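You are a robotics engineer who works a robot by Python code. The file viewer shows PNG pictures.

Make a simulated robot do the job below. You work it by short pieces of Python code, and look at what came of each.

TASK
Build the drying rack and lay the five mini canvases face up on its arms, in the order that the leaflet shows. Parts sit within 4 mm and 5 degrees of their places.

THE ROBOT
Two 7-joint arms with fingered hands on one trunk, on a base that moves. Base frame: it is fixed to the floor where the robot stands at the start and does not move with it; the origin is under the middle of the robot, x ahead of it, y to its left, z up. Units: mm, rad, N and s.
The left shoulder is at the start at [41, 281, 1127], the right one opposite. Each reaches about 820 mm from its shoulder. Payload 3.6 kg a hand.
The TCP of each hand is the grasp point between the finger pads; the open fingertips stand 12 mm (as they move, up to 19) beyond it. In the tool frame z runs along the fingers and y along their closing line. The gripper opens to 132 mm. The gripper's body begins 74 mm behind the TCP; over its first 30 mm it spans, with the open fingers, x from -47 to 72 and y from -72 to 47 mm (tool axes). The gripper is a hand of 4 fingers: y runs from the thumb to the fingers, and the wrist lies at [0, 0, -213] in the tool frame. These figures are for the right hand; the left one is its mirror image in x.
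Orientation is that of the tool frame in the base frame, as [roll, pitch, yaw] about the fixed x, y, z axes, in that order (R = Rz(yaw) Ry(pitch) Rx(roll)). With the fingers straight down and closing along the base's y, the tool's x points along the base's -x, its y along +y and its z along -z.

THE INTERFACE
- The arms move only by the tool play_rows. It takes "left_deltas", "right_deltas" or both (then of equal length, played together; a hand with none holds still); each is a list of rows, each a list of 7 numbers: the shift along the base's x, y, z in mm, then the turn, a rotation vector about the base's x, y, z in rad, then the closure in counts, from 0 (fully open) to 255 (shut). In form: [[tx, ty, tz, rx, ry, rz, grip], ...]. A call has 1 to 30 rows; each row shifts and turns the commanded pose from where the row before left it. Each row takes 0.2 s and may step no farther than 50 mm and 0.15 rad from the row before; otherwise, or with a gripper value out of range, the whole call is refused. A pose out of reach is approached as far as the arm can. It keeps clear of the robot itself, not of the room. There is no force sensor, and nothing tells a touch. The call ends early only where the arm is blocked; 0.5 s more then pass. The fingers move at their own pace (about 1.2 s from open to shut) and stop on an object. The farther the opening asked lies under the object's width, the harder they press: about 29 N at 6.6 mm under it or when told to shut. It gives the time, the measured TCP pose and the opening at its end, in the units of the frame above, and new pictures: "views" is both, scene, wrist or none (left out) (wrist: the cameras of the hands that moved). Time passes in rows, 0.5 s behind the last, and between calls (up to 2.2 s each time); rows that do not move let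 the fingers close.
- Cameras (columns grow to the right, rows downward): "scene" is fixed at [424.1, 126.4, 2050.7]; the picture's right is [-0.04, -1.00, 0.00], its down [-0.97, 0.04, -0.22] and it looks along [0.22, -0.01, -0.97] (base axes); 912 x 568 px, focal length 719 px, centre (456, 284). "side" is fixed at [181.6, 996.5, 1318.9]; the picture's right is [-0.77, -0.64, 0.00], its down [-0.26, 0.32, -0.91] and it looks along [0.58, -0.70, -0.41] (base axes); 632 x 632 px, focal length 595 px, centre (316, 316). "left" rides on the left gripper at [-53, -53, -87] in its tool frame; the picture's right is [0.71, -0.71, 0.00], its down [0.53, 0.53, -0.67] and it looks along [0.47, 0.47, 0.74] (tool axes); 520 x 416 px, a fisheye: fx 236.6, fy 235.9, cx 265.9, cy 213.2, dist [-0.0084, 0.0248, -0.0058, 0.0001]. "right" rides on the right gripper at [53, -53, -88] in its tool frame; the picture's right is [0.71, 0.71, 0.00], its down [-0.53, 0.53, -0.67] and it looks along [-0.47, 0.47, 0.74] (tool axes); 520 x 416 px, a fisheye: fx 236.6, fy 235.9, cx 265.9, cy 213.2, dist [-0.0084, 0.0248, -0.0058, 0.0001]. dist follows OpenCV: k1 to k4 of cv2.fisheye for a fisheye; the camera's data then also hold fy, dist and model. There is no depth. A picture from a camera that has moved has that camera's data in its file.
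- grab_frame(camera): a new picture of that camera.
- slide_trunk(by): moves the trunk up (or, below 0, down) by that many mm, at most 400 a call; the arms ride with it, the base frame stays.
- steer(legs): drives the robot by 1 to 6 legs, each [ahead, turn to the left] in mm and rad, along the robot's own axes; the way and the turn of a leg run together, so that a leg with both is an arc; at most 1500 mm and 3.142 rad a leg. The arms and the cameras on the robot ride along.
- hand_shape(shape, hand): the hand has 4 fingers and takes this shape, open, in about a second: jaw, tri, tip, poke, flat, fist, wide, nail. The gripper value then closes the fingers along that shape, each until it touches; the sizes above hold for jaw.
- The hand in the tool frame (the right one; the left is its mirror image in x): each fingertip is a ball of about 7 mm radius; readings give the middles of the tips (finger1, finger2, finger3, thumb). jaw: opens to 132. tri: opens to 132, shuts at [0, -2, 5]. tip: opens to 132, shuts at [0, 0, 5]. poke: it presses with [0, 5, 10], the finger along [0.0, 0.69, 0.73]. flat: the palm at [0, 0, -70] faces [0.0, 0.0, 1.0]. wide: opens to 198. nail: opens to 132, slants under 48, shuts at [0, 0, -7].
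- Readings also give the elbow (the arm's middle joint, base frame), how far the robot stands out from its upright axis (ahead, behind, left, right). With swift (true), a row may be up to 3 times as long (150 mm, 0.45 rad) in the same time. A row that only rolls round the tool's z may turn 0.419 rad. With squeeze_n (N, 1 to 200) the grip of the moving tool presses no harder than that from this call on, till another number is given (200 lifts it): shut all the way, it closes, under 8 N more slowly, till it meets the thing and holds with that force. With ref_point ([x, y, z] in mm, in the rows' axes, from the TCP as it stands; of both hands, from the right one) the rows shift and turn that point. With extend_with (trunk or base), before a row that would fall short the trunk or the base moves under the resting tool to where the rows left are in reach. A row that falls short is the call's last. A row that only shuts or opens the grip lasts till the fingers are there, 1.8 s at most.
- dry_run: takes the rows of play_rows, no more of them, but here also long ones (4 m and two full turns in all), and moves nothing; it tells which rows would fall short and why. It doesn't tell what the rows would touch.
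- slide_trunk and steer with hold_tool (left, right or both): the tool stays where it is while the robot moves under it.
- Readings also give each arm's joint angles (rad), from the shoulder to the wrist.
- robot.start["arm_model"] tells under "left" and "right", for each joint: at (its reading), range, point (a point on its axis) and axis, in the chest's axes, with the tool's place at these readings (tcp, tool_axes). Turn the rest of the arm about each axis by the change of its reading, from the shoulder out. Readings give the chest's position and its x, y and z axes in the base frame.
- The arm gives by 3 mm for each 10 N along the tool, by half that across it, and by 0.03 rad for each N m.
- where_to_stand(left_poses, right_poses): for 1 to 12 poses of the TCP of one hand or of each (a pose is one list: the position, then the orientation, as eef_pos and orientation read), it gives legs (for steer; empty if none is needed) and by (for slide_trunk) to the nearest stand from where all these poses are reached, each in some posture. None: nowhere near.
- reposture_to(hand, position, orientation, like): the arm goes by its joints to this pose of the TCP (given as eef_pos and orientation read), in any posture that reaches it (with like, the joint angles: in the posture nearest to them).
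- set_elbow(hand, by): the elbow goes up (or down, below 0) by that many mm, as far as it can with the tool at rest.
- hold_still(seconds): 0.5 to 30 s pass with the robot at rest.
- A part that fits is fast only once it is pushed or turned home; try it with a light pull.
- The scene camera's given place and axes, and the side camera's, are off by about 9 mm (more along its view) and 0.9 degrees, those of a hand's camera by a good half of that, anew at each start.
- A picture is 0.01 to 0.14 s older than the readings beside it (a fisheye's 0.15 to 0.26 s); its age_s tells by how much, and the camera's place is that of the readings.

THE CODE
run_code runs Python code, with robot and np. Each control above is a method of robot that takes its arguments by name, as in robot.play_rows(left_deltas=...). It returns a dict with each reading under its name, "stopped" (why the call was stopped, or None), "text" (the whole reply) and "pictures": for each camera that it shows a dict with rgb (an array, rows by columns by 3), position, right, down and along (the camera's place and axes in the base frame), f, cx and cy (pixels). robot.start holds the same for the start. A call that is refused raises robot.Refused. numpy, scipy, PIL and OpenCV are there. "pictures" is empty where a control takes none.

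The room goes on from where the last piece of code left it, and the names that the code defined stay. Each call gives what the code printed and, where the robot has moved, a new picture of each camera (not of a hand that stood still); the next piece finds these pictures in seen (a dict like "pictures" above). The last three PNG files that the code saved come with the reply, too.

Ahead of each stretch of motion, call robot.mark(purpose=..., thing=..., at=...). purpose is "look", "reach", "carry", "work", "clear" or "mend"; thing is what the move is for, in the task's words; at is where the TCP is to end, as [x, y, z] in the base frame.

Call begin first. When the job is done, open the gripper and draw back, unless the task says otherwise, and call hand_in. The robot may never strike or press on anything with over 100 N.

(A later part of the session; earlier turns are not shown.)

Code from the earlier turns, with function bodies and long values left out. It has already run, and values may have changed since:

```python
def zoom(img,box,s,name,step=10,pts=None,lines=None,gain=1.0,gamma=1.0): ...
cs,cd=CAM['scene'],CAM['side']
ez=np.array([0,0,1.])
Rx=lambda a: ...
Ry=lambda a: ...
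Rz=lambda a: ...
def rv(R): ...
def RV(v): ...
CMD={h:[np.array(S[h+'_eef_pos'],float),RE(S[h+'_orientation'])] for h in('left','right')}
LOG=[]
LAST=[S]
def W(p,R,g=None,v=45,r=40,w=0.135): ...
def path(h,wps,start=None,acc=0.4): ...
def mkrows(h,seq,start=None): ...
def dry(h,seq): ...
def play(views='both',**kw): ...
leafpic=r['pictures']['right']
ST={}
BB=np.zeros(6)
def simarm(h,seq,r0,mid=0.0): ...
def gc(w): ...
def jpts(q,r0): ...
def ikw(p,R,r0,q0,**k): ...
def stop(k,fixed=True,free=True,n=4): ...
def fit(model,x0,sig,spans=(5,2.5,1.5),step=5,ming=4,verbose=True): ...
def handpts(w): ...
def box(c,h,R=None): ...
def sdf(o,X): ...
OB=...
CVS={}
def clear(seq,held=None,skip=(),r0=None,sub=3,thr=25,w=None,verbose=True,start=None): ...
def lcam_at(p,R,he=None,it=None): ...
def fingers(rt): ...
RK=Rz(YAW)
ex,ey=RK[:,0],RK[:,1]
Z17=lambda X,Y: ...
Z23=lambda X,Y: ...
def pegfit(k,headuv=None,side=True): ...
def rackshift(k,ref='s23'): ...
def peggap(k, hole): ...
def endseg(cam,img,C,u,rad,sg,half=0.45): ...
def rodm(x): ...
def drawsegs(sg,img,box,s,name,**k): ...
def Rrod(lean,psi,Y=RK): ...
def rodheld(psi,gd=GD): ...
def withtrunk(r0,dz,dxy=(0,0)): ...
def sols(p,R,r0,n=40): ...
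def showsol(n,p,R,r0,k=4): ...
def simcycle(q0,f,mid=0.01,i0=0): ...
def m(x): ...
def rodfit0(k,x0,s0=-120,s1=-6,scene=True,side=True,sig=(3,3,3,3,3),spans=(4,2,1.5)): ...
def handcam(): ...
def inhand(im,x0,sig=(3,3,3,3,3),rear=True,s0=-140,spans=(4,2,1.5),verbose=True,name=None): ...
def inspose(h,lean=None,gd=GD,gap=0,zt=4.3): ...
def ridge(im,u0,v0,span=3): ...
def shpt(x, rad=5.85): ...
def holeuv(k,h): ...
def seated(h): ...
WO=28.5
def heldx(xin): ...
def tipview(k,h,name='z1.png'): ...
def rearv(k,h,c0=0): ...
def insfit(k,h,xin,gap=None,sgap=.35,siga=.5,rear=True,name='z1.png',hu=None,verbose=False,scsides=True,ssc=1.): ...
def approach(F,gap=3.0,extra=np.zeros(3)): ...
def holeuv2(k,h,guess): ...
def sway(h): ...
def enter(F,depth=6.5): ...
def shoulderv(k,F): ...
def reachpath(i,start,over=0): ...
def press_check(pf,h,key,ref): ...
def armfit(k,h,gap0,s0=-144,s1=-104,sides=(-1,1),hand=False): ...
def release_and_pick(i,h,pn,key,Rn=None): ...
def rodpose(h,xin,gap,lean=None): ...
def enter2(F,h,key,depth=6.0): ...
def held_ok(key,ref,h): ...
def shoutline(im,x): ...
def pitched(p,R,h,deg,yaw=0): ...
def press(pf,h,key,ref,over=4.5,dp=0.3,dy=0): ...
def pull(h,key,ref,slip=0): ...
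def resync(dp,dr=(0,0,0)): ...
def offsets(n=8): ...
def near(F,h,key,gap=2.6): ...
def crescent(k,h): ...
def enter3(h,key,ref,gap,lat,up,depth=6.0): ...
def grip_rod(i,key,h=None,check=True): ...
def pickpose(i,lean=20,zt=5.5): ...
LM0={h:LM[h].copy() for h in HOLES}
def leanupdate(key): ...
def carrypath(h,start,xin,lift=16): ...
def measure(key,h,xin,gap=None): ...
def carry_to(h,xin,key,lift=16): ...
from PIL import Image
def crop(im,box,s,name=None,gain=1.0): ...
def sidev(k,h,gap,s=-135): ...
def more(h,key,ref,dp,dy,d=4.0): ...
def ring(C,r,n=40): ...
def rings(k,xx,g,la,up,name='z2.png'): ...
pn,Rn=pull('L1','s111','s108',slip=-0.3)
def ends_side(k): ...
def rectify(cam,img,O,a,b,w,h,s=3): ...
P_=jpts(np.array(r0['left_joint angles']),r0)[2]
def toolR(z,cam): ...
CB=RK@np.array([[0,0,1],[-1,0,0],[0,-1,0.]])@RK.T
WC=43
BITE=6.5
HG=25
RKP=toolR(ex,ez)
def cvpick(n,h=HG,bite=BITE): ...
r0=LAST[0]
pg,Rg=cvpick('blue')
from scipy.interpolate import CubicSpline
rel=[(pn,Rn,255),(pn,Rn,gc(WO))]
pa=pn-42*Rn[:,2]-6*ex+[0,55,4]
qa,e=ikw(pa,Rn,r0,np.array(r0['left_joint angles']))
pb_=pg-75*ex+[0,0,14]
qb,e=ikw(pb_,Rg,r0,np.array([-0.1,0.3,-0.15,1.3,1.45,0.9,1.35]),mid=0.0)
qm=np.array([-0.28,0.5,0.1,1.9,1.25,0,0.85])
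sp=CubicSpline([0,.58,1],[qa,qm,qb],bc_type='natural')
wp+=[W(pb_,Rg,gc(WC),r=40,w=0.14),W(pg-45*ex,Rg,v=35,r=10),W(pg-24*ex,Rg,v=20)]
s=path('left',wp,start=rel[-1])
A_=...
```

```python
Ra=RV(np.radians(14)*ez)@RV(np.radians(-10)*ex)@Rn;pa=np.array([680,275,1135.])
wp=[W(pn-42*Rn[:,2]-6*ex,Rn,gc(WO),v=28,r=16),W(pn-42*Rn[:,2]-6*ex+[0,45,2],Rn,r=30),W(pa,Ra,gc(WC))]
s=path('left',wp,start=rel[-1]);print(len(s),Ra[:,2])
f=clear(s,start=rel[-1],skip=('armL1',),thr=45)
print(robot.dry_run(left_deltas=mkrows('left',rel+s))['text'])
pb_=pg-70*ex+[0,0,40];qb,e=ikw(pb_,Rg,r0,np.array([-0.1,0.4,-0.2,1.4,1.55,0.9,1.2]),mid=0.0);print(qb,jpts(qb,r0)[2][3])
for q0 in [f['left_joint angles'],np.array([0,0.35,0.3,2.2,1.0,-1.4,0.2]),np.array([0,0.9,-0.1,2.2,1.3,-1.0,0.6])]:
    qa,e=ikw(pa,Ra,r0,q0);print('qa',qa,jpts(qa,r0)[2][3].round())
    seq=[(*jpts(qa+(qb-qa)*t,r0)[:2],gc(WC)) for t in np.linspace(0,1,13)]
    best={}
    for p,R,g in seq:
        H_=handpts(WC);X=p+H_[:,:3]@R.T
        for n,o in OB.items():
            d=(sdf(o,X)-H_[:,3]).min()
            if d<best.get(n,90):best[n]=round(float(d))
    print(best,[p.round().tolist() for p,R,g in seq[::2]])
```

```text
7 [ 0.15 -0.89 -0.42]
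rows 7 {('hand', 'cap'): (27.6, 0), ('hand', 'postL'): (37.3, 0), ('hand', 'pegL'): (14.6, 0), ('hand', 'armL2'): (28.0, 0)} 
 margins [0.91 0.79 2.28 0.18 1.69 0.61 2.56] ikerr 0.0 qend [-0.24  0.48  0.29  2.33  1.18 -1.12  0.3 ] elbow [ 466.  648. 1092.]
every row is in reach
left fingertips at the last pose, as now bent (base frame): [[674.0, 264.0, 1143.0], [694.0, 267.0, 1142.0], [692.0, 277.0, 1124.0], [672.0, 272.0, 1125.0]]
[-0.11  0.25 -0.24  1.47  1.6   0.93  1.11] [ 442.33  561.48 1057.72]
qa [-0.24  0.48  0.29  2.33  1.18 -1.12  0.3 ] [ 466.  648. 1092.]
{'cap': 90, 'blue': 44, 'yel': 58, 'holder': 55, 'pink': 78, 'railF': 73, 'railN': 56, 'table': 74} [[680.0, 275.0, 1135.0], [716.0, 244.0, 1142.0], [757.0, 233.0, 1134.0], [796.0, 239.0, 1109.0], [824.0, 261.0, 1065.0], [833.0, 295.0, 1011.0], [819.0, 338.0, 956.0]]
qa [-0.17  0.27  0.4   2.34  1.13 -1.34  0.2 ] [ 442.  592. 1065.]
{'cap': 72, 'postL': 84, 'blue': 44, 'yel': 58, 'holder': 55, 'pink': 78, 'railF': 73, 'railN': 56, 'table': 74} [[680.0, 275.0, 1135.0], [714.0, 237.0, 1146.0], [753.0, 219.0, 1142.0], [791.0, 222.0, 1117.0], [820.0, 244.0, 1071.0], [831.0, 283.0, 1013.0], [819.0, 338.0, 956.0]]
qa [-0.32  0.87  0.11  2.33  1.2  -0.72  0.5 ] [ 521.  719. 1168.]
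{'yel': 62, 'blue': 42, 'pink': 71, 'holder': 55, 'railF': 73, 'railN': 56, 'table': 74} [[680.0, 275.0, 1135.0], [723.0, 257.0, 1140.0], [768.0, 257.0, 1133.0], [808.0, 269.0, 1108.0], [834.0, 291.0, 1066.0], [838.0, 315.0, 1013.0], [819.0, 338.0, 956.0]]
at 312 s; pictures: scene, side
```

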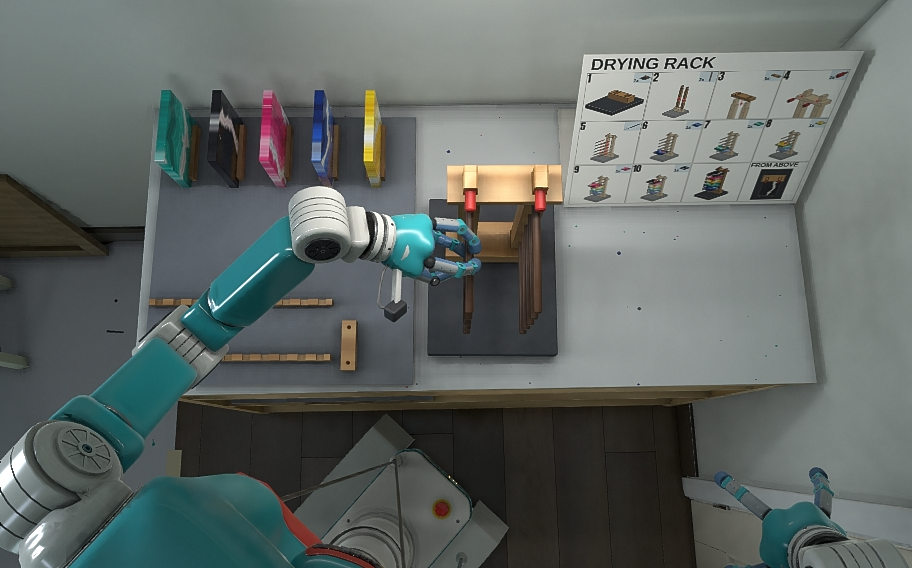

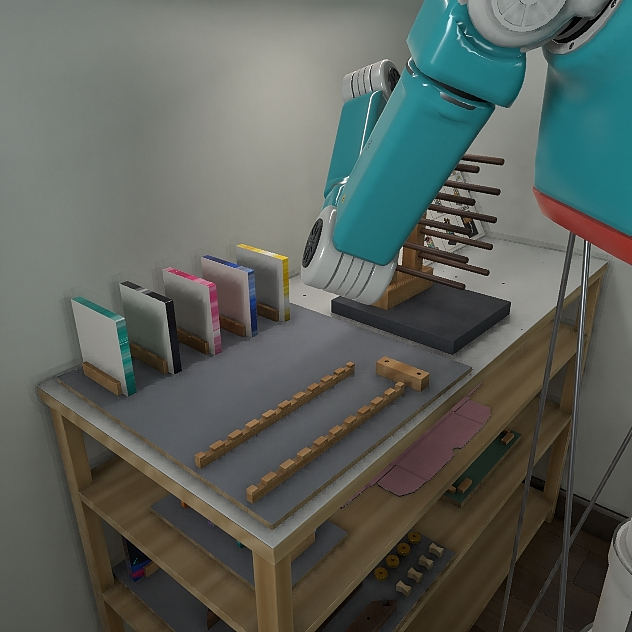

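```python
LEV={'blue':'5','teal':'4','yel':'3','pink':'2','black':'1'};HGS={'blue':25,'teal':25,'yel':25,'pink':25,'black':18}
def cvnom(lv): return (LM0['L'+lv]+LM0['R'+lv])/2-73.5*ex+[0,0,13.5]
def cvplace(n,bite=BITE): return cvnom(LEV[n])+CB@((-63.5+bite-5)*ex+HGS[n]*ez)-BB[:3],CB@RKP
def heldcv(n,bite=BITE):
    g=np.linspace(-63.5,63.5,15);P_=[(a,y,b) for a in g for b in g for y in(-6.5,6.5) if max(abs(a),abs(b))>63 or (round(a/9.07)%2 and round(b/9.07)%2)]
    X=(np.array(P_)*[.985,1,.985]+[63.5-bite+5,0,-HGS[n]])@RK.T@RKP;return np.c_[X,np.ones(len(X))]
def cvcarry(n,start,pf,Rf,gap=7,up=10):
    p,R=start[:2];rot=lambda yaw,roll:Rz(-yaw)@RV(-np.radians(roll)*ex)@R
    pre=pf+140*ey-(gap+3)*ex+[0,0,up];zt=min(pre[2],985)
    yb=max(p[1]-(45 if p[1]>400 else 5),285)
    wp=[W(p+[0,0,36],R,v=16,r=8),W(p-62*ex+[0,0,66],R,r=35,v=42),
        W([p[0]-128,(p[1]+yb)/2+6,max(zt,p[2]+66)],rot(16,28),r=60),
        W([pre[0]+12,(yb+pre[1])/2+22,(zt+max(zt,p[2]+66))/2],rot(62,74),r=60)]
    if pre[2]>zt+30: wp+=[W(pre+18*ey+[0,0,-(pre[2]-zt)*.45],Rf,r=40)]
    wp+=[W(pre+8*ey,Rf,r=14),W(pf+40*ey-gap*ex+[0,0,up],Rf,v=36,r=20),W(pf+6*ey-(gap-3)*ex+[0,0,up-2],Rf,v=24)]
    return path('left',wp,start=start)
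print(np.abs(Rz(-90)@RV(-np.pi/2*ex)-CB).max(),np.abs(Rz(-90)@RV(np.pi/2*ex)-CB).max())
OBs=dict(OB)
for n in LEV:
    pg,Rg=cvpick(n,HGS[n]);pf,Rf=cvplace(n);o=OB.pop(n)
    q,e=ikw(pg,Rg,r0,qb,mid=0.0);f=dict(r0);f['left_joint angles']=q
    s=cvcarry(n,(pg,Rg,255),pf,Rf);print('==',n,q)
    f2=clear(s,held=heldcv(n),w=27,start=(pg,Rg,255),r0=f,skip=('table',),thr=20)
    for mid in (0,0.04):
        Q=np.array([a[0] for a in simarm('left',s,f,mid)]);print('  mid',mid,Q[-1],'min J6',Q[:,5].min().round(2),'min J2',Q[:,1].min().round(2),'step',np.abs(np.diff(Q,axis=0)).max().round(2))
    OB['cv'+n]=box(cvnom(LEV[n]),[63.5,63.5,7.5])
OB.clear();OB.update(OBs)
```

```text
2.2898349882893854e-16 1.9985491469296317
== blue [ 0.11  0.31 -0.24  1.05  1.53  0.91  1.38]
rows 26 {('hand', 'railF'): (17.0, 0), ('arm', 'table'): (29.8, 0), ('arm', 'holder'): (20.4, 0), ('arm', 'railF'): (11.2, 0), ('arm', 'railN'): (49.8, 0), ('held', 'yel'): (8.3, 7), ('held', 'postL'): (14.4, 25), ('held', 'armL5'): (8.0, 25), ('held', 'armL4'): (13.2, 22), ('held', 'postR'): (14.4, 25), ('held', 'armR5'): (7.9, 25), ('held', 'armR4'): (14.7, 24), ('hand', 'armL5'): (6.7, 25), ('hand', 'armL4'): (10.3, 25)} 
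 margins [0.77 0.66 0.09 0.7  1.2  0.5  0.02] ikerr 218.7 qend [ 0.96  0.65 -2.24  1.09  1.57  1.24  2.98] elbow [ 675.  427. 1218.]
  mid 0 [ 0.96  0.65 -2.24  1.09  1.57  1.24  2.98] min J6 0.5 min J2 0.27 step 0.52
  mid 0.04 [ 0.96  0.65 -2.23  1.09  1.56  1.23  2.98] min J6 0.52 min J2 0.25 step 0.5
== teal [-0.26  0.66 -0.17  1.12  1.44  0.81  1.88]
rows 26 {('hand', 'railF'): (17.1, 0), ('arm', 'table'): (29.9, 0), ('arm', 'railF'): (11.3, 0), ('arm', 'railN'): (49.6, 0), ('held', 'black'): (-2.7, 7), ('held', 'armL4'): (8.0, 25), ('held', 'postL'): (14.3, 25), ('held', 'armL3'): (13.2, 22), ('held', 'postR'): (14.3, 25), ('held', 'armR4'): (7.9, 25), ('held', 'armR3'): (14.7, 24), ('hand', 'armL4'): (6.7, 25), ('hand', 'armL3'): (10.3, 25)} 
 margins [0.43 1.05 0.02 0.76 1.28 0.47 0.02] ikerr 198.6 qend [ 1.07  0.79 -2.21  1.34  1.57  1.17  2.98] elbow [ 700.  442. 1264.]
  mid 0 [ 1.07  0.79 -2.22  1.34  1.57  1.18  2.98] min J6 0.75 min J2 0.66 step 0.48
  mid 0.04 [ 1.07  0.79 -2.2   1.34  1.56  1.17  2.98] min J6 0.69 min J2 0.6 step 0.46
== yel [ 0.33  0.18 -0.28  0.79  1.5   0.98  1.41]
rows 27 {('arm', 'table'): (29.7, 0), ('arm', 'slab'): (57.0, 0), ('arm', 'holder'): (15.2, 0), ('arm', 'railF'): (34.9, 0), ('arm', 'railN'): (58.3, 0), ('held', 'postL'): (14.3, 26), ('held', 'armL3'): (8.0, 26), ('held', 'armL2'): (13.2, 23), ('held', 'postR'): (14.3, 26), ('held', 'armR3'): (7.9, 26), ('held', 'armR2'): (14.7, 25), ('hand', 'armL3'): (6.7, 26), ('hand', 'armL2'): (10.4, 26)} 
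 margins [0.84 0.55 0.02 0.69 1.16 0.51 0.02] ikerr 186.0 qend [ 1.16  0.92 -2.18  1.54  1.57  1.1   2.98] elbow [ 715.  462. 1305.]
  mid 0 [ 1.16  0.92 -2.19  1.54  1.57  1.1   2.98] min J6 0.4 min J2 0.14 step 0.56
  mid 0.04 [ 1.15  0.92 -2.17  1.54  1.56  1.09  2.98] min J6 0.44 min J2 0.15 step 0.54
== pink [-0.04  0.43 -0.2   1.17  1.54  0.85  1.47]
rows 27 {('hand', 'railF'): (17.0, 0), ('arm', 'table'): (29.8, 0), ('arm', 'railF'): (11.2, 0), ('arm', 'railN'): (49.6, 0), ('held', 'postL'): (14.2, 26), ('held', 'armL2'): (8.0, 26), ('held', 'armL1'): (13.2, 23), ('held', 'postR'): (14.2, 26), ('held', 'armR2'): (8.0, 26), ('held', 'armR1'): (14.7, 25), ('hand', 'armL2'): (6.7, 26), ('hand', 'armL1'): (10.3, 26)} 
 margins [0.67 0.79 0.02 0.65 1.18 0.54 0.02] ikerr 185.3 qend [ 1.24  1.04 -2.14  1.71  1.57  1.    2.98] elbow [ 722.  485. 1341.]
  mid 0 [ 1.24  1.04 -2.14  1.71  1.57  1.01  2.98] min J6 0.54 min J2 0.4 step 0.51
  mid 0.04 [ 1.23  1.05 -2.13  1.71  1.56  1.    2.98] min J6 0.54 min J2 0.36 step 0.49
== black [-0.15  0.54 -0.19  1.15  1.49  0.82  1.67]
rows 28 {('hand', 'railF'): (10.0, 0), ('arm', 'table'): (22.7, 0), ('arm', 'railF'): (4.1, 0), ('arm', 'railN'): (45.3, 0), ('held', 'cap'): (4.3, 27), ('held', 'postL'): (14.2, 27), ('held', 'pegL'): (14.0, 24), ('held', 'armL1'): (8.0, 27), ('held', 'postR'): (14.2, 27), ('held', 'armR1'): (8.0, 27), ('held', 'pegR'): (15.5, 26), ('hand', 'armL1'): (6.8, 27), ('hand', 'cap'): (16.3, 27), ('hand', 'pegL'): (18.9, 27)} 
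 margins [0.54 0.92 0.02 0.49 1.23 0.53 0.02] ikerr 189.7 qend [ 1.26  1.18 -2.01  1.87  1.57  0.86  2.98] elbow [ 722.  519. 1366.]
  mid 0 [ 1.26  1.18 -2.02  1.87  1.57  0.86  2.98] min J6 0.66 min J2 0.53 step 0.49
  mid 0.04 [ 1.25  1.19 -2.    1.87  1.57  0.85  2.98] min J6 0.65 min J2 0.47 step 0.48
at 312 s; pictures: none, as the robot has not moved
```

```python
CAMS={'back':ey,'face':-ey}
def orient(R,yaw,roll,dip): return Rz(-yaw)@RV(np.radians(dip)*ey)@RV(-np.radians(roll)*ex)@R
def arch(n,pg,Rg,pf,Rf,top=1090,dip=22,gap=7,up=10):
    """waypoints from the lifted canvas to the stop before the place"""
    pre=pf+138*ey-(gap+3)*ex+[0,0,up];w0=pg-213*Rg[:,2];w1=pre-213*Rf[:,2];wp=[W(pg+[0,0,40],Rg,v=16,r=8)]
    top=max(top,pre[2]+20)
    for t,yaw,roll,dp,zf in [(0.05,0,0,.35,.62),(.25,22,25,.8,.93),(.55,52,55,1,1),(.85,78,80,.65,.8)]:
        R=orient(Rg,yaw,roll,dp*dip);w=w0+(w1-w0)*t-25*np.sin(np.pi*t)*ex;p=w+213*R[:,2];zb=pg[2] if t<.55 else pre[2];p[2]=zb+(top-zb)*zf
        wp.append(W(p,R,r=60))
    return wp+[W(pre+8*ey+[0,0,12],Rf,r=25),W(pf+100*ey-gap*ex+[0,0,up],Rf,v=36,r=20),W(pf+6*ey-(gap-3)*ex+[0,0,up-2],Rf,v=30)]
def longdry(poses,dz=0):
    rows=[];p,R=CMD['left']
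    for q,Q in poses: q=q-[0,0,dz];rows.append([*map(float,q-p),*map(float,rv(Q@R.T)),255]);p,R=q,Q
    return robot.dry_run(left_deltas=rows)['text'].split('\n')[0]
for cam in CAMS:
  for dz in (0,-100):
    RKP=toolR(ex,CAMS[cam]);print('=====',cam,dz)
    for n in ['blue','teal','black']:
        pg,Rg=cvpick(n,HGS[n]);pf,Rf=cvplace(n)
        Rm=RV(.5*rv(Rg@Rn.T))@Rn
        go=[(pn+[0,110,25+dz],Rn),(np.array([740,(pg[1]+230)/2,1080]),Rm),(pg-60*ex+[0,0,60],RV(.9*rv(Rg@Rn.T))@Rn),(pg-40*ex,Rg),(pg,Rg)]
        wp=arch(n,pg,Rg,pf,Rf)
        f=withtrunk(r0,dz);s=path('left',[W(p,R) for p,R in go],start=(pn+[0,0,dz],Rn,255));A_=simarm('left',s,f,0.0);f['left_joint angles']=A_[-1][0]
        s2=path('left',wp,start=(pg,Rg,255));Q=np.array([a[0] for a in simarm('left',s2,f,0.0)])
        print(n,'pick',A_[-1][0],'place',Q[-1],'max J6 %.2f'%Q[:,5].max(),len(s2),'step %.2f'%np.abs(np.diff(Q,axis=0)).max())
        print('   ',longdry(go+[(w['p'],w['R']) for w in wp]+[(pf,Rf)],dz)[:230])
```

```text
===== back 0
blue pick [ 0.43  0.68 -1.24  1.06 -0.78 -1.41  0.03] place [ 0.19  0.4  -0.32  1.08 -0.67  0.8   0.21] max J6 0.90 25 step 0.27
    every row is in reach
teal pick [-0.22  0.79 -0.42  1.12 -1.47 -0.96  0.31] place [ 0.2   0.61 -0.55  1.33 -0.36  0.58  0.16] max J6 0.71 25 step 0.25
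    every row is in reach
black pick [-0.    0.83 -0.78  1.15 -1.17 -1.17  0.17] place [ 0.26  0.94 -0.58  1.86 -0.36  0.21  0.49] max J6 0.42 26 step 0.21
    every row is in reach
===== back -100
blue pick [ 0.52  0.96 -1.3   1.56 -0.61 -1.58 -0.15] place [ 0.14  0.62 -0.4   1.53 -0.7   0.51  0.51] max J6 0.67 25 step 0.26
    every row is in reach
teal pick [-0.43  0.99 -0.26  1.59 -1.18 -0.95  0.01] place [ 0.26  0.88 -0.64  1.7  -0.14  0.31  0.19] max J6 0.49 25 step 0.23
    every row is in reach
black pick [-0.13  1.08 -0.67  1.63 -0.96 -1.23 -0.08] place [ 0.58  1.29 -0.84  2.06 -1.8  -0.15  2.28] max J6 -0.15 26 step 0.36
    left hand would fall short: row 3 (row 3: joint 4 at its end (1 is at the shoulder); short by 185.0 mm and 1.012 rad; another posture of the arm reaches the last pose; with extend_with the robot looks for a place from which the ro
===== face 0
blue pick [ 0.2  -0.13  0.62  1.05  0.37  0.51  0.24] place [ 0.33 -0.17  0.83  1.09  1.28 -1.41  0.42] max J6 0.48 25 step 0.39
    every row is in reach
teal pick [ 0.1   0.01  1.25  1.13  2.15 -0.59 -1.55] place [ 0.2   0.61 -0.55  1.33  2.78 -0.58  0.17] max J6 0.48 25 step 0.52
    every row is in reach
black pick [-0.16  0.34  0.15  1.15  1.1   0.61  0.19] place [ 0.41 -0.38  0.83  1.86  1.04 -1.63  1.05] max J6 0.59 26 step 0.61
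    every row is in reach
===== face -100
blue pick [ 0.24 -0.37  0.83  1.55 -0.1   0.12  0.47] place [ 0.43 -0.38  1.02  1.54  1.03 -1.62  0.71] max J6 0.10 25 step 0.31
    every row is in reach
teal pick [-0.14  0.03  0.9   1.6   1.81 -0.21 -0.9 ] place [ 0.22  0.82 -0.55  1.7   2.73 -0.34  0.42] max J6 0.71 25 step 0.45
    every row is in reach
black pick [-0.13 -0.01  0.66  1.63  0.7   0.05  0.16] place [ 0.57 -0.36  0.82  2.06  0.96 -1.73  1.34] max J6 0.03 26 step 0.28
    every row is in reach
at 312 s; pictures: scene, side
```

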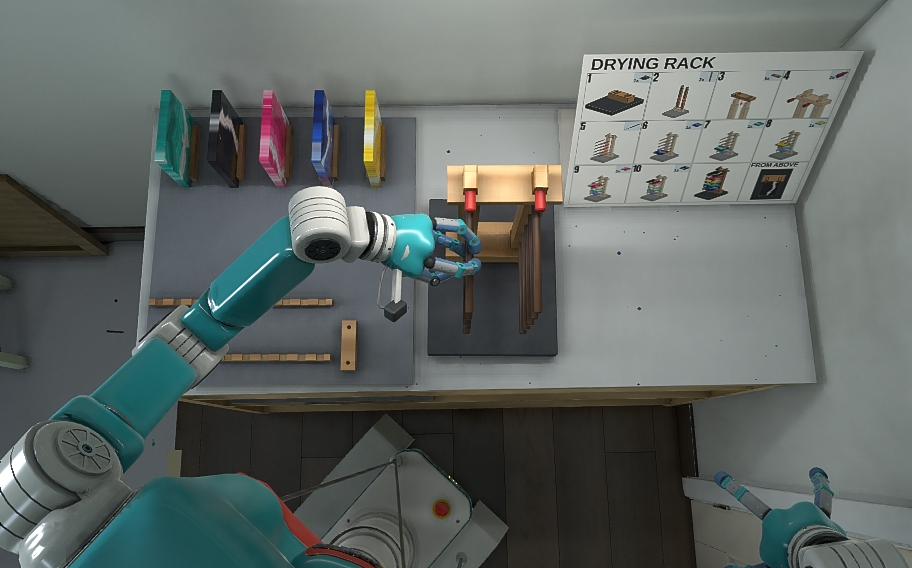

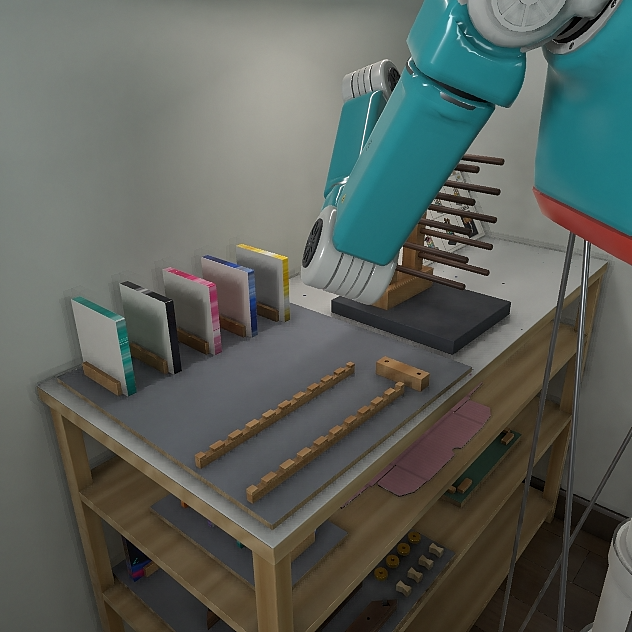

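```python
RKP=toolR(ex,ey)
pg,Rg=cvpick('blue');pf,Rf=cvplace('blue')
dR=rv(Rg@Rn.T);print(np.degrees(np.linalg.norm(dR)));sl=lambda t:RV(t*dR)@Rn
up_=pn-42*Rn[:,2]-6*ex
wp=[W(up_,Rn,gc(WO),v=28,r=16),W(up_+[2,70,0],sl(.08),r=50),W([755,305,1060],sl(.55),gc(WC),r=80,w=.14),W(pg-72*ex+[0,0,22],sl(.97),r=45,w=.14),W(pg-45*ex,Rg,v=35,r=10),W(pg-24*ex,Rg,v=20)]
s=path('left',wp,start=rel[-1])
f=clear(s,start=rel[-1],skip=('armL1',),thr=40)
print(dry('left',rel+s+s[-1:]*2))
for q,a in zip(s,simarm('left',s,r0,0)): print(q[0].round(),q[1][:,2].round(2),a[0].round(2))
s2=path('left',arch('blue',pg,Rg,pf,Rf),start=(pg,Rg,255))
f2=clear(s2,held=heldcv('blue'),w=27,start=(pg,Rg,255),r0=f,skip=('blue',),thr=30)
```

```text
156.0033411661208
rows 24 {('hand', 'cap'): (27.6, 0), ('hand', 'postL'): (37.3, 0), ('hand', 'pegL'): (14.8, 0), ('hand', 'armL2'): (28.4, 0), ('arm', 'holder'): (9.1, 22), ('arm', 'railN'): (19.8, 21), ('hand', 'holder'): (19.1, 22), ('hand', 'railN'): (29.8, 21), ('hand', 'blue'): (14.7, 23), ('hand', 'railF'): (17.7, 23), ('arm', 'table'): (23.5, 22), ('arm', 'railF'): (7.7, 23), ('hand', 'table'): (33.5, 22)} 
 margins [1.36 0.79 1.28 0.22 1.81 0.33 2.56] ikerr 0.0 qend [ 0.41  0.69 -1.26  1.15 -0.78 -1.48  0.  ] elbow [ 613.  532. 1132.]
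every row is in reach
[ 672.  110. 1135.] [-0.06 -0.82 -0.57] [ 0.31  0.38 -0.04  2.01  0.94 -1.38  0.39]
[ 670.  129. 1147.] [-0.06 -0.82 -0.58] [ 0.29  0.41  0.    2.07  0.98 -1.42  0.42]
[ 671.  168. 1152.] [-0.04 -0.78 -0.63] [ 0.25  0.49  0.04  2.17  1.02 -1.5   0.41]
[ 674.  200. 1149.] [ 0.01 -0.72 -0.7 ] [ 0.21  0.57  0.06  2.24  1.02 -1.56  0.37]
[ 682.  217. 1141.] [ 0.06 -0.65 -0.76] [ 0.21  0.63  0.04  2.26  0.99 -1.59  0.32]
[ 691.  228. 1131.] [ 0.12 -0.58 -0.8 ] [ 0.21  0.68 -0.01  2.26  0.93 -1.62  0.28]
[ 700.  239. 1121.] [ 0.18 -0.51 -0.84] [ 0.22  0.73 -0.06  2.27  0.86 -1.64  0.23]
[ 709.  250. 1111.] [ 0.25 -0.44 -0.86] [ 0.22  0.77 -0.12  2.28  0.78 -1.65  0.18]
[ 718.  261. 1101.] [ 0.33 -0.38 -0.87] [ 0.22  0.82 -0.19  2.28  0.69 -1.66  0.14]
[ 727.  272. 1091.] [ 0.4  -0.31 -0.86] [ 0.22  0.85 -0.26  2.29  0.59 -1.67  0.1 ]
[ 736.  282. 1081.] [ 0.48 -0.25 -0.84] [ 0.22  0.89 -0.34  2.28  0.49 -1.67  0.06]
[ 745.  291. 1070.] [ 0.56 -0.19 -0.81] [ 0.23  0.91 -0.43  2.27  0.37 -1.67  0.02]
[ 753.  299. 1058.] [ 0.63 -0.13 -0.76] [ 0.23  0.93 -0.52  2.25  0.24 -1.67 -0.01]
[ 761.  306. 1045.] [ 0.7  -0.09 -0.71] [ 0.24  0.94 -0.62  2.21  0.1  -1.67 -0.04]
[ 769.  312. 1031.] [ 0.77 -0.05 -0.64] [ 0.25  0.93 -0.72  2.16 -0.03 -1.66 -0.07]
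[ 777.  317. 1017.] [ 0.83 -0.02 -0.56] [ 0.26  0.92 -0.81  2.09 -0.17 -1.66 -0.09]
[ 784.  321. 1002.] [ 0.88  0.   -0.48] [ 0.27  0.9  -0.9   2.01 -0.3  -1.65 -0.11]
[792. 325. 987.] [ 0.92  0.01 -0.38] [ 0.29  0.88 -0.98  1.91 -0.42 -1.64 -0.12]
[800. 328. 972.] [ 0.96  0.01 -0.29] [ 0.3   0.85 -1.06  1.8  -0.54 -1.63 -0.13]
[807. 332. 958.] [ 0.98  0.   -0.19] [ 0.31  0.82 -1.13  1.66 -0.65 -1.62 -0.12]
[815. 336. 942.] [ 1.   -0.01 -0.09] [ 0.33  0.77 -1.19  1.51 -0.74 -1.61 -0.11]
[839. 337. 921.] [ 1.   -0.03 -0.01] [ 0.36  0.7  -1.23  1.27 -0.81 -1.54 -0.05]
[857. 336. 916.] [ 1.   -0.04  0.  ] [ 0.39  0.68 -1.24  1.18 -0.81 -1.49 -0.02]
[865. 336. 916.] [ 1.   -0.04 -0.  ] [ 0.4   0.68 -1.23  1.15 -0.8  -1.47 -0.01]
rows 25 {('hand', 'holder'): (27.0, 0), ('hand', 'railF'): (14.8, 20), ('held', 'table'): (2.1, 0), ('arm', 'table'): (29.8, 0), ('arm', 'holder'): (20.4, 0), ('arm', 'railF'): (11.2, 0), ('arm', 'railN'): (49.7, 0), ('held', 'yel'): (-8.0, 7), ('held', 'postL'): (11.9, 13), ('held', 'armL4'): (9.6, 20), ('held', 'armL3'): (14.3, 16), ('held', 'armL5'): (7.9, 24), ('hand', 'table'): (24.1, 24), ('held', 'postR'): (14.4, 24), ('held', 'armR5'): (7.9, 24), ('held', 'armR4'): (15.0, 23), ('hand', 'armL5'): (6.7, 24), ('hand', 'armL4'): (10.3, 24), ('hand', 'block'): (21.1, 24), ('hand', 'postL'): (24.3, 24)} 
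 margins [1.   0.85 1.33 0.38 2.09 0.54 2.54] ikerr 0.0 qend [ 0.21  0.45 -0.42  1.08 -0.52  0.76  0.14] elbow [ 551.  528. 1089.]
at 312 s; pictures: scene, side
```

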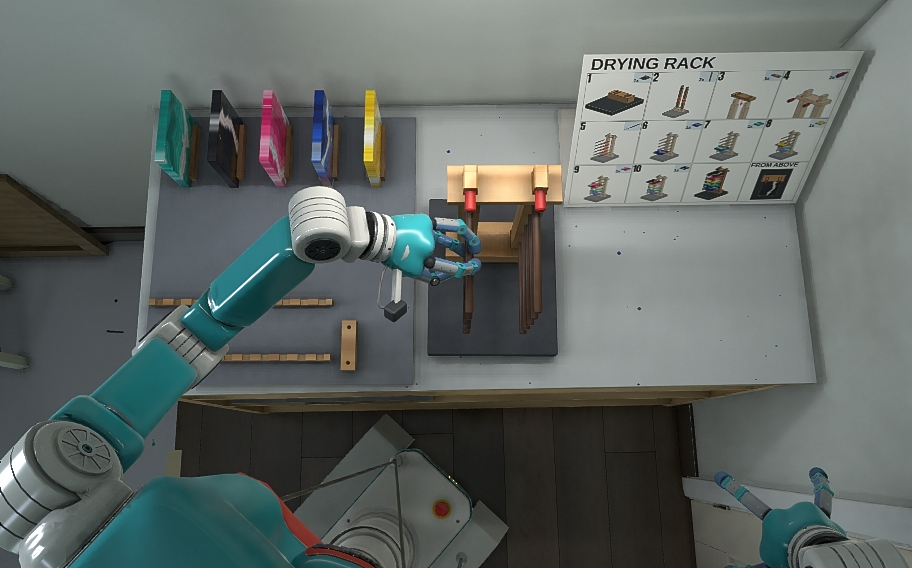

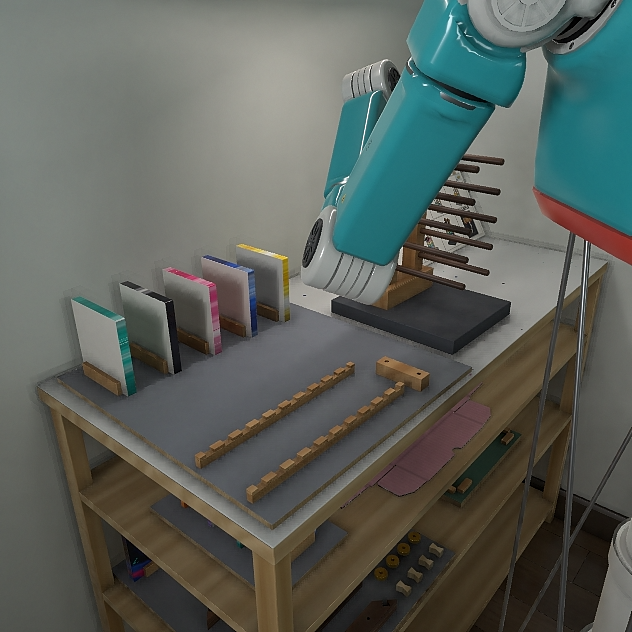

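```python
wp[2]=W([772,305,1055],sl(.55),gc(WC),r=80,w=.14)
s=path('left',wp,start=rel[-1]);f=clear(s,start=rel[-1],skip=('armL1',),thr=15)
t=dry('left',rel+s+s[-1:]*2);assert t.startswith('every'),t
robot.mark(purpose='clear',thing='arm (dark rod)',at=list(map(float,s[2][0])))
r=play(left=rel,views='none')
robot.mark(purpose='reach',thing='blue canvas',at=list(map(float,pg)))
r=play(left=s+s[-1:]*2)
c,im=stop('c0',n=10);rackshift('c0','s44')
print(ends_side('c0'))
```

```text
rows 24 {('hand', 'pegL'): (14.8, 0), ('arm', 'holder'): (9.1, 22), ('arm', 'railN'): (19.8, 21), ('arm', 'table'): (23.5, 22), ('arm', 'railF'): (7.7, 23), ('hand', 'blue'): (14.7, 23)} 
 margins [1.36 0.79 1.3  0.26 1.81 0.36 2.56] ikerr 0.0 qend [ 0.4   0.68 -1.24  1.15 -0.8  -1.47 -0.01] elbow [ 611.  534. 1131.]
log 128 rows 2
left t 313.4 stop None cmd [ 672.96  100.77 1128.22] read-cmd [ 2.04 -1.47  0.88] rot mrad [2.73 0.59 1.8 ] w 28.0
  q [ 0.33  0.37 -0.05  1.97  0.93 -1.37  0.39] elbow [565.9, 487.1, 1095.3] chest [190.2, 314.9, 1361.1]
log 129 rows 26
left t 318.7 stop None cmd [865.03 335.9  915.94] read-cmd [ 2.37 -1.9   0.46] rot mrad [ 1.23 -4.16 -3.02] w 41.3
  cam in cmd tool [-52.32 -53.25 -83.94] fk-cmd [ 2.84 -0.17  1.97]
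  q [ 0.38  0.68 -1.19  1.15 -0.84 -1.45 -0.02] elbow [606.9, 538.8, 1127.7] chest [190.2, 314.9, 1361.2]
shift px: left top [-0.15  2.97] right top [0.18 3.03] slab [-0.33 -0.47] [-0.66  4.25]
{'L5': (-5.8, -2.6), 'R5': (2.7, 1.5), 'R4': (3.4, 1.5), 'L4': (3.1, -0.0), 'R3': (5.0, 1.4), 'L3': (2.6, -2.4), 'R2': (4.9, 1.4), 'L2': (4.6, 1.2), 'R1': (5.4, 0.8), 'L1': (6.1, 0.6)}
at 319 s; pictures: scene, left, side
```

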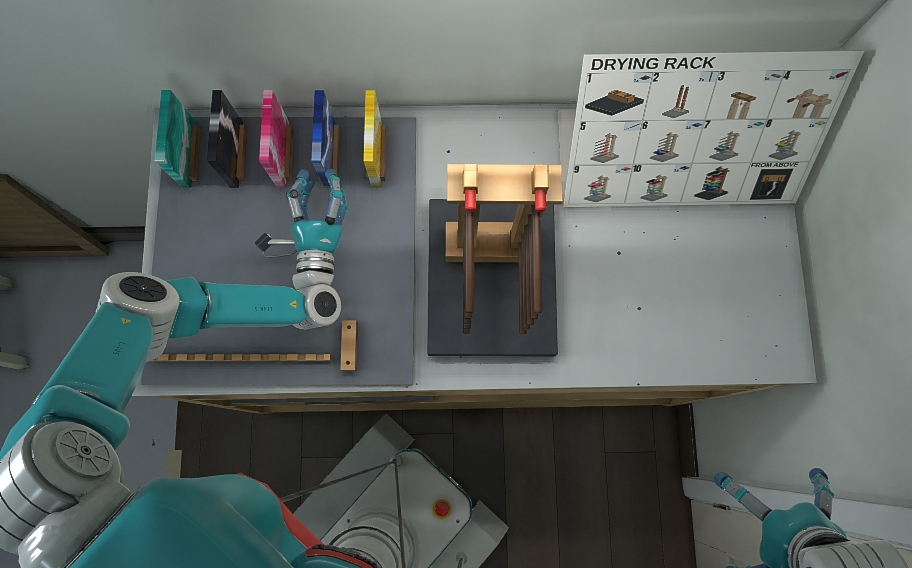

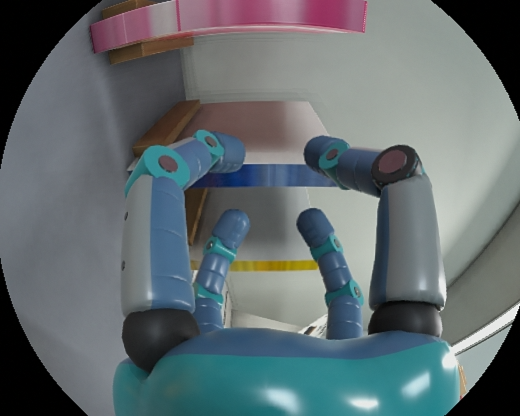

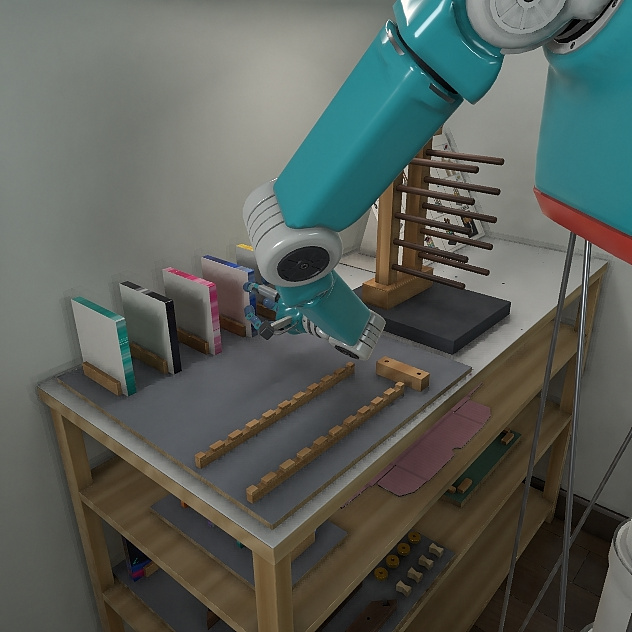

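```python
HCV=lcam_at(np.zeros(3),RK.T@RKP)     # hand frame: x along the fingers, y toward the camera, z up (canvas standing)
def cvframe(x,h):
    """x: near edge ahead of the TCP, y of mid-plane, z error, yaw, pitch, roll -> point function"""
    Q=Rz(x[3])@Ry(x[4])@Rx(x[5]);O=np.array([x[0],x[1],0])
    return lambda a,y,z:O+Q@np.array([a,y,z-h+x[2]])     # a from the near edge, z from the middle
def cvsegs(im,T,far=True,vis=None):
    c=HCV;S_=lambda A,B,s=.25:(c,im,T(*A),T(*B),s)
    sg=[S_((0,7.5,vis[0]),(0,7.5,vis[1])),S_((0,-7.5,vis[2]),(0,-7.5,vis[3]))]
    if far: sg+=[S_((127,7.5,-30),(127,7.5,60),.4),S_((50,7.5,63.5),(122,7.5,63.5),.4)]
    return sg
def cvfit(im,x0,h,sig=(3,3,3,1,1,1),vis=(-8,52,-14,54),name='z1.png',**k):
    def mm(x): return cvsegs(im,cvframe(x,h),vis=vis,**k),[]
    x=fit(mm,x0,sig,spans=(4,2.5,1.5),step=3,ming=2)
    if name: drawsegs(mm(x)[0],im,(110,80,420,290),4,name,step=20,gain=1.3)
    return x
x=cvfit(im,[24-1.5-2,1,0,0,0,0],25)
st=ST['c0'];print('by arm',(CVS['blue']-63.5*ex+25*ez-st['pr'])@RK,(CVS['blue']-63.5*ex+25*ez-st['pc']-BB[:3])@RK)
zoom(st['sc'],(290,85,350,225),7,'z2.png',gain=1.3)
```

```text
seg res 0.0/0.8 0.1/0.2 -0.0/0.2 -0.1/0.2
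pt res []
x [22.57 -0.99  1.97  0.68  0.28  0.38] 
sd [0.77 0.5  0.86 0.16 0.47 0.34]
by arm [20.54  1.3  -0.25] [22.5 -0.  -0. ]
at 319 s; pictures: z1.png, z2.png
```

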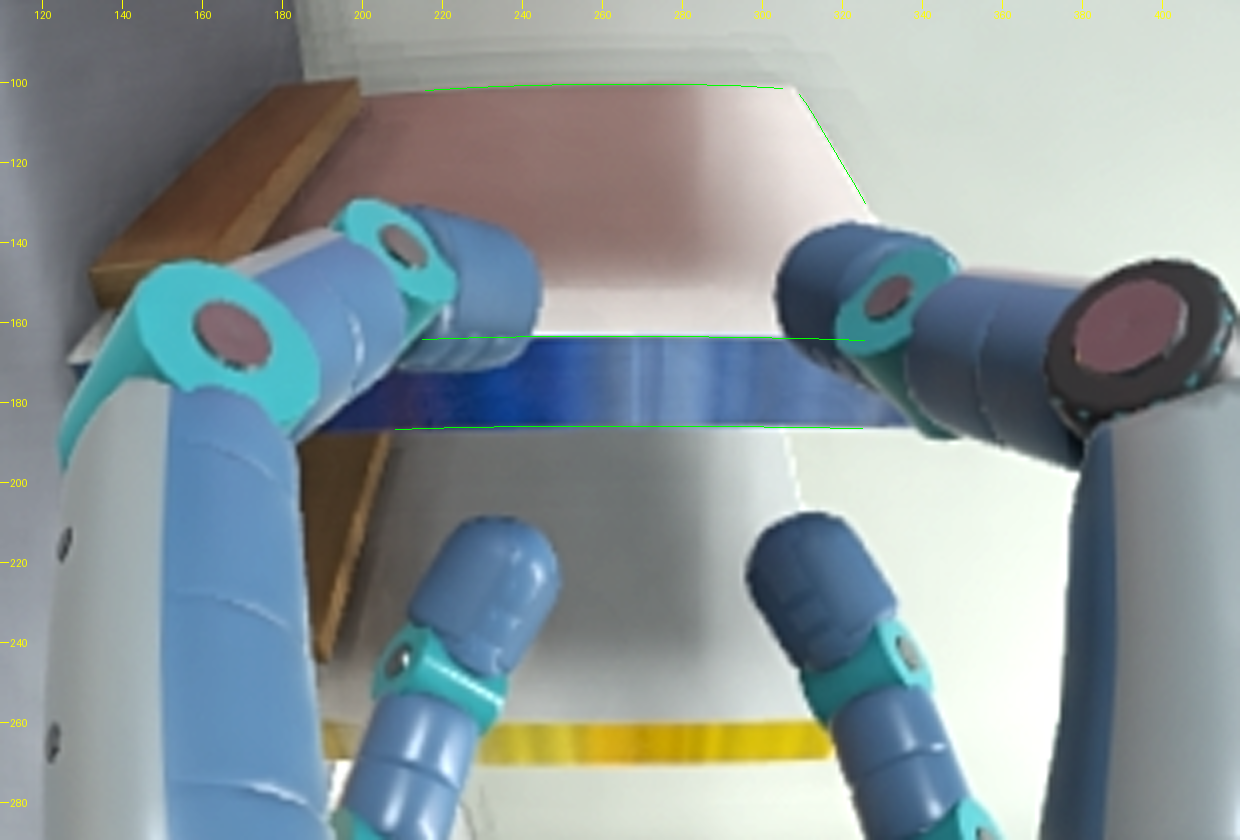

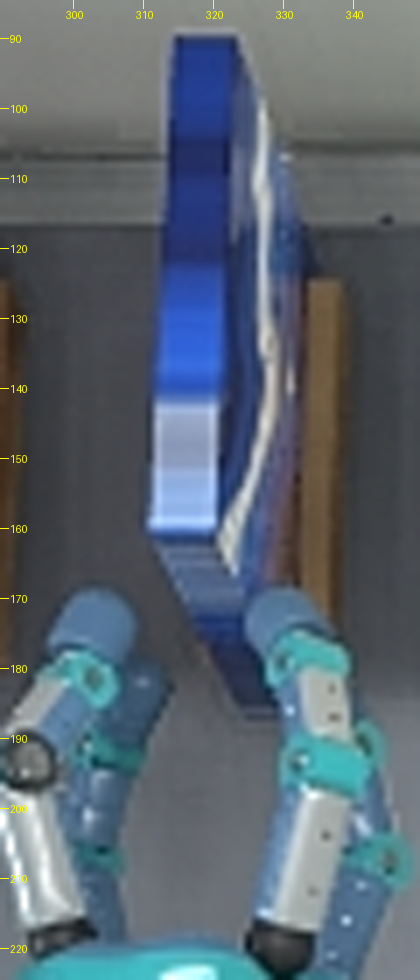

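```python
r=LAST[0];print({k:v for k,v in r.items() if 'left' in k and 'joint' not in k})
def cvscene(sc,n,verbose=False):
    def mm(x):
        Q=RK@Rz(x[2])@Rx(x[3]);O=CVS[n]+RK@[x[0],x[1],0]+[0,0,-63.5];T=lambda a,y,z:O+Q@np.array([a,y,z])
        S_=lambda A,B,s=.2:(cs,sc,T(*A),T(*B),s)
        return [S_((-58,7.5,127),(58,7.5,127)),S_((-58,-7.5,127),(58,-7.5,127),.35),S_((63.5,-5,127),(63.5,5,127),.15),S_((-63.5,-5,127),(-63.5,5,127),.25),S_((-63.5,7.5,120),(-63.5,7.5,6),.3),S_((-63.5,-5,0),(-63.5,5,0),.4)],[]
    x=fit(mm,[0,0,0,0],[2,2,1,1],spans=(2,1.2),step=2,ming=2,verbose=verbose);cvscene.m=mm;return x
scq=np.mean([ST[k]['sc'].astype(float) for k in ['s107','s108','s109','s110','s111']],0).astype(np.uint8)
DC={n:cvscene(scq,n) for n in CVS};print(DC)
def CT(n):
    x=DC[n];Q=RK@Rz(x[2])@Rx(x[3]);O=CVS[n]+RK@[x[0],x[1],0]+[0,0,-63.5];return lambda a,y,z:O+Q@np.array([a-63.5,y,z+63.5])
def handfit(k,names,vis):
    st=ST[k];im=st['img']
    def mm(x):
        c=lcam_at(st['pc']+BB[:3]+RK@x[:3],RV(RK@np.radians(x[3:]))@st['Rc']);sg=[]
        for n in names:
            T=CT(n)
            for (a,y),(z0,z1) in vis[n].items(): sg.append((c,im,T(a,y,z0),T(a,y,z1),.25))
        T=CT(names[0]);sg.append((c,im,T(50,7.5,63.5),T(122,7.5,63.5),.4))
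        return sg,[]
    x=fit(mm,np.zeros(6),[2,2,2,.4,.4,.4],spans=(4,2.5,1.5),step=3,ming=2);drawsegs(mm(x)[0],im,(80,0,420,290),3.4,'z1.png',step=20,gain=1.3);return x
vis={'blue':{(0,7.5):(8,36),(0,-7.5):(-20,54),(127,7.5):(-30,60)},'pink':{(0,-7.5):(-50,58),(0,7.5):(-50,-10)},'yel':{(0,7.5):(-2,55),(0,-7.5):(-2,55)}}
xh=handfit('c0',['blue','pink','yel'],vis)
ph=st['pc']+BB[:3]+RK@xh[:3];print('edge from TCP',(CT('blue')(0,0,25)-ph)@RK)
```

```text
{'left_eef_pos': [867.4, 334.0, 916.4], 'left_orientation': [-1.565, -0.784, -1.616], 'left_gripper_width': 41.3, 'left_shape': 'jaw', 'left_fingertips': [[-27.9, 0.4, 4.3], [0.4, 27.9, 5.2], [28.5, 0.3, 5.7], [0.0, -28.2, 6.3]], 'left_elbow': [606.9, 538.8, 1127.7], 'trunk travel left (down, up)': [-638.0, 37.0]}
{'teal': array([ 0.36, -0.53,  0.36, -0.06]), 'black': array([ 0.55, -1.22,  0.23, -0.56]), 'pink': array([ 0.37, -0.18,  0.5 , -0.15]), 'blue': array([ 0.58, -0.06,  0.26, -0.05]), 'yel': array([0.51, 0.39, 0.34, 0.07])}
seg res -0.1/0.0 0.2/0.2 -0.0/0.1 -0.6/1.0 0.3/0.0 -0.4/0.1 0.3/0.1 -0.0/0.1
pt res []
x [ 1.92 -0.07 -2.11 -0.33 -0.55 -0.21] 
sd [0.11 0.07 0.44 0.09 0.2  0.06]
edge from TCP [21.17 -0.2   2.11]
at 319 s; pictures: z1.png
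```

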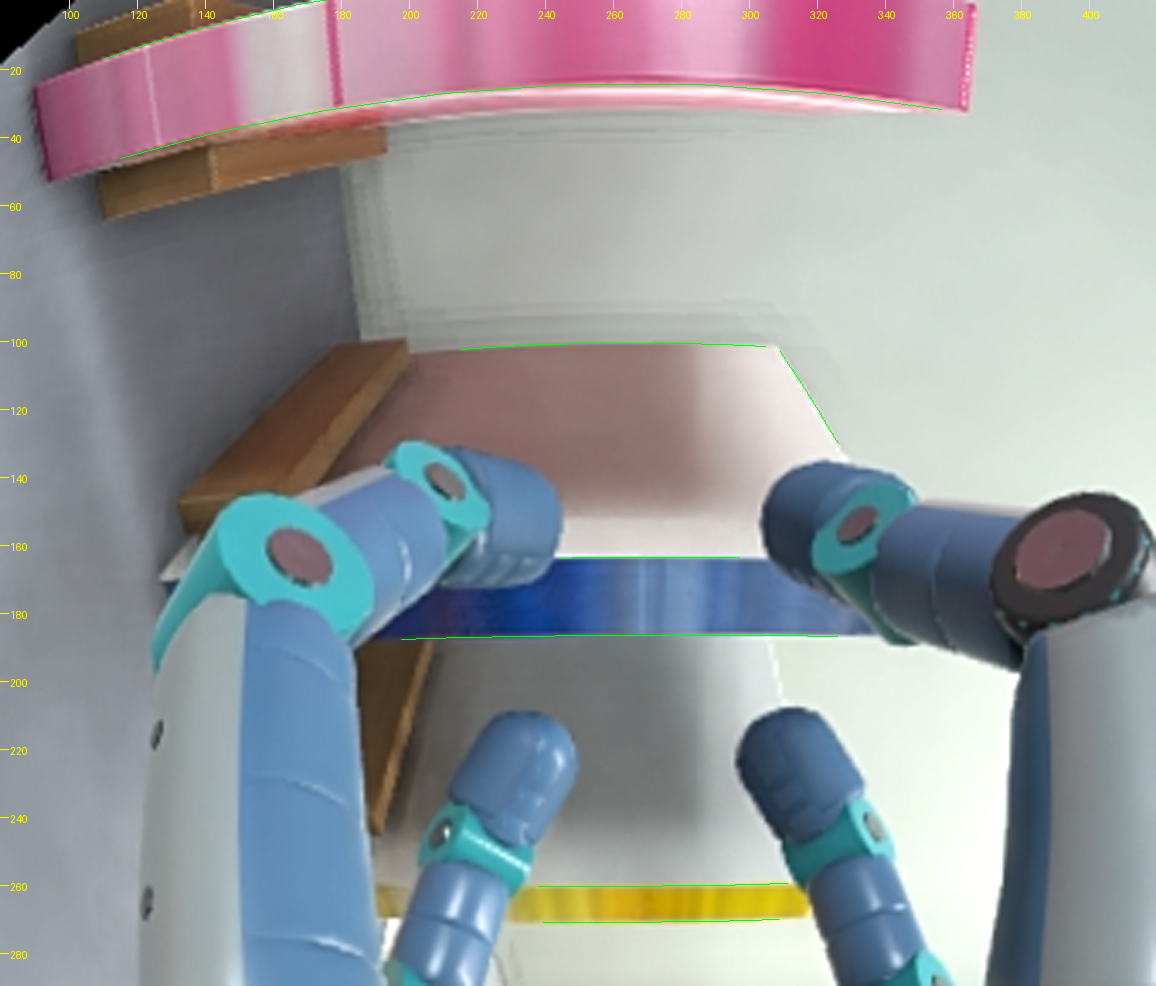

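```python
p0,R0=CMD['left'][0].copy(),CMD['left'][1].copy()
pg=p0+22.3*ex-0.2*ey+[0,0,1.5]
s=path('left',[W(pg,R0,v=14)]);r=play(left=s+s[-1:]*2);c,im=stop('c1',n=10);st=ST['c1']
vis={'blue':{(0,7.5):(8,36),(0,-7.5):(8,36),(127,7.5):(-30,60)},'pink':{(0,-7.5):(-45,58)},'yel':{(0,7.5):(10,40),(0,-7.5):(10,40)}}
xh=handfit('c1',['blue','pink','yel'],vis)
ph=st['pc']+BB[:3]+RK@xh[:3];print('edge from TCP',(CT('blue')(0,0,25)-ph)@RK,r['left_fingertips'])
```

```text
log 130 rows 5
left t 320.0 stop None cmd [887.31 334.86 917.44] read-cmd [2.69 0.24 0.36] rot mrad [ 1.23 -4.15 -1.02] w 41.3
  cam in cmd tool [-54.26 -52.36 -84.34] fk-cmd [3.29 0.53 1.46]
  q [ 0.41  0.67 -1.18  1.07 -0.83 -1.39  0.  ] elbow [611.5, 528.4, 1128.5] chest [190.3, 314.9, 1361.2]
seg res 0.0/0.1 0.1/0.3 0.2/0.2 -0.3/0.9 -0.4/0.2 0.0/0.1 0.0/0.4
pt res []
x [ 1.91 -0.02 -0.43  0.81  0.21 -0.21] 
sd [0.08 0.06 0.44 0.1  0.25 0.05]
edge from TCP [-1.12 -0.05 -1.07] [[-27.9, 0.4, 4.3], [0.4, 27.9, 5.2], [28.5, 0.3, 5.7], [0.0, -28.2, 6.3]]
at 320 s; pictures: scene, left, side, z1.png
```

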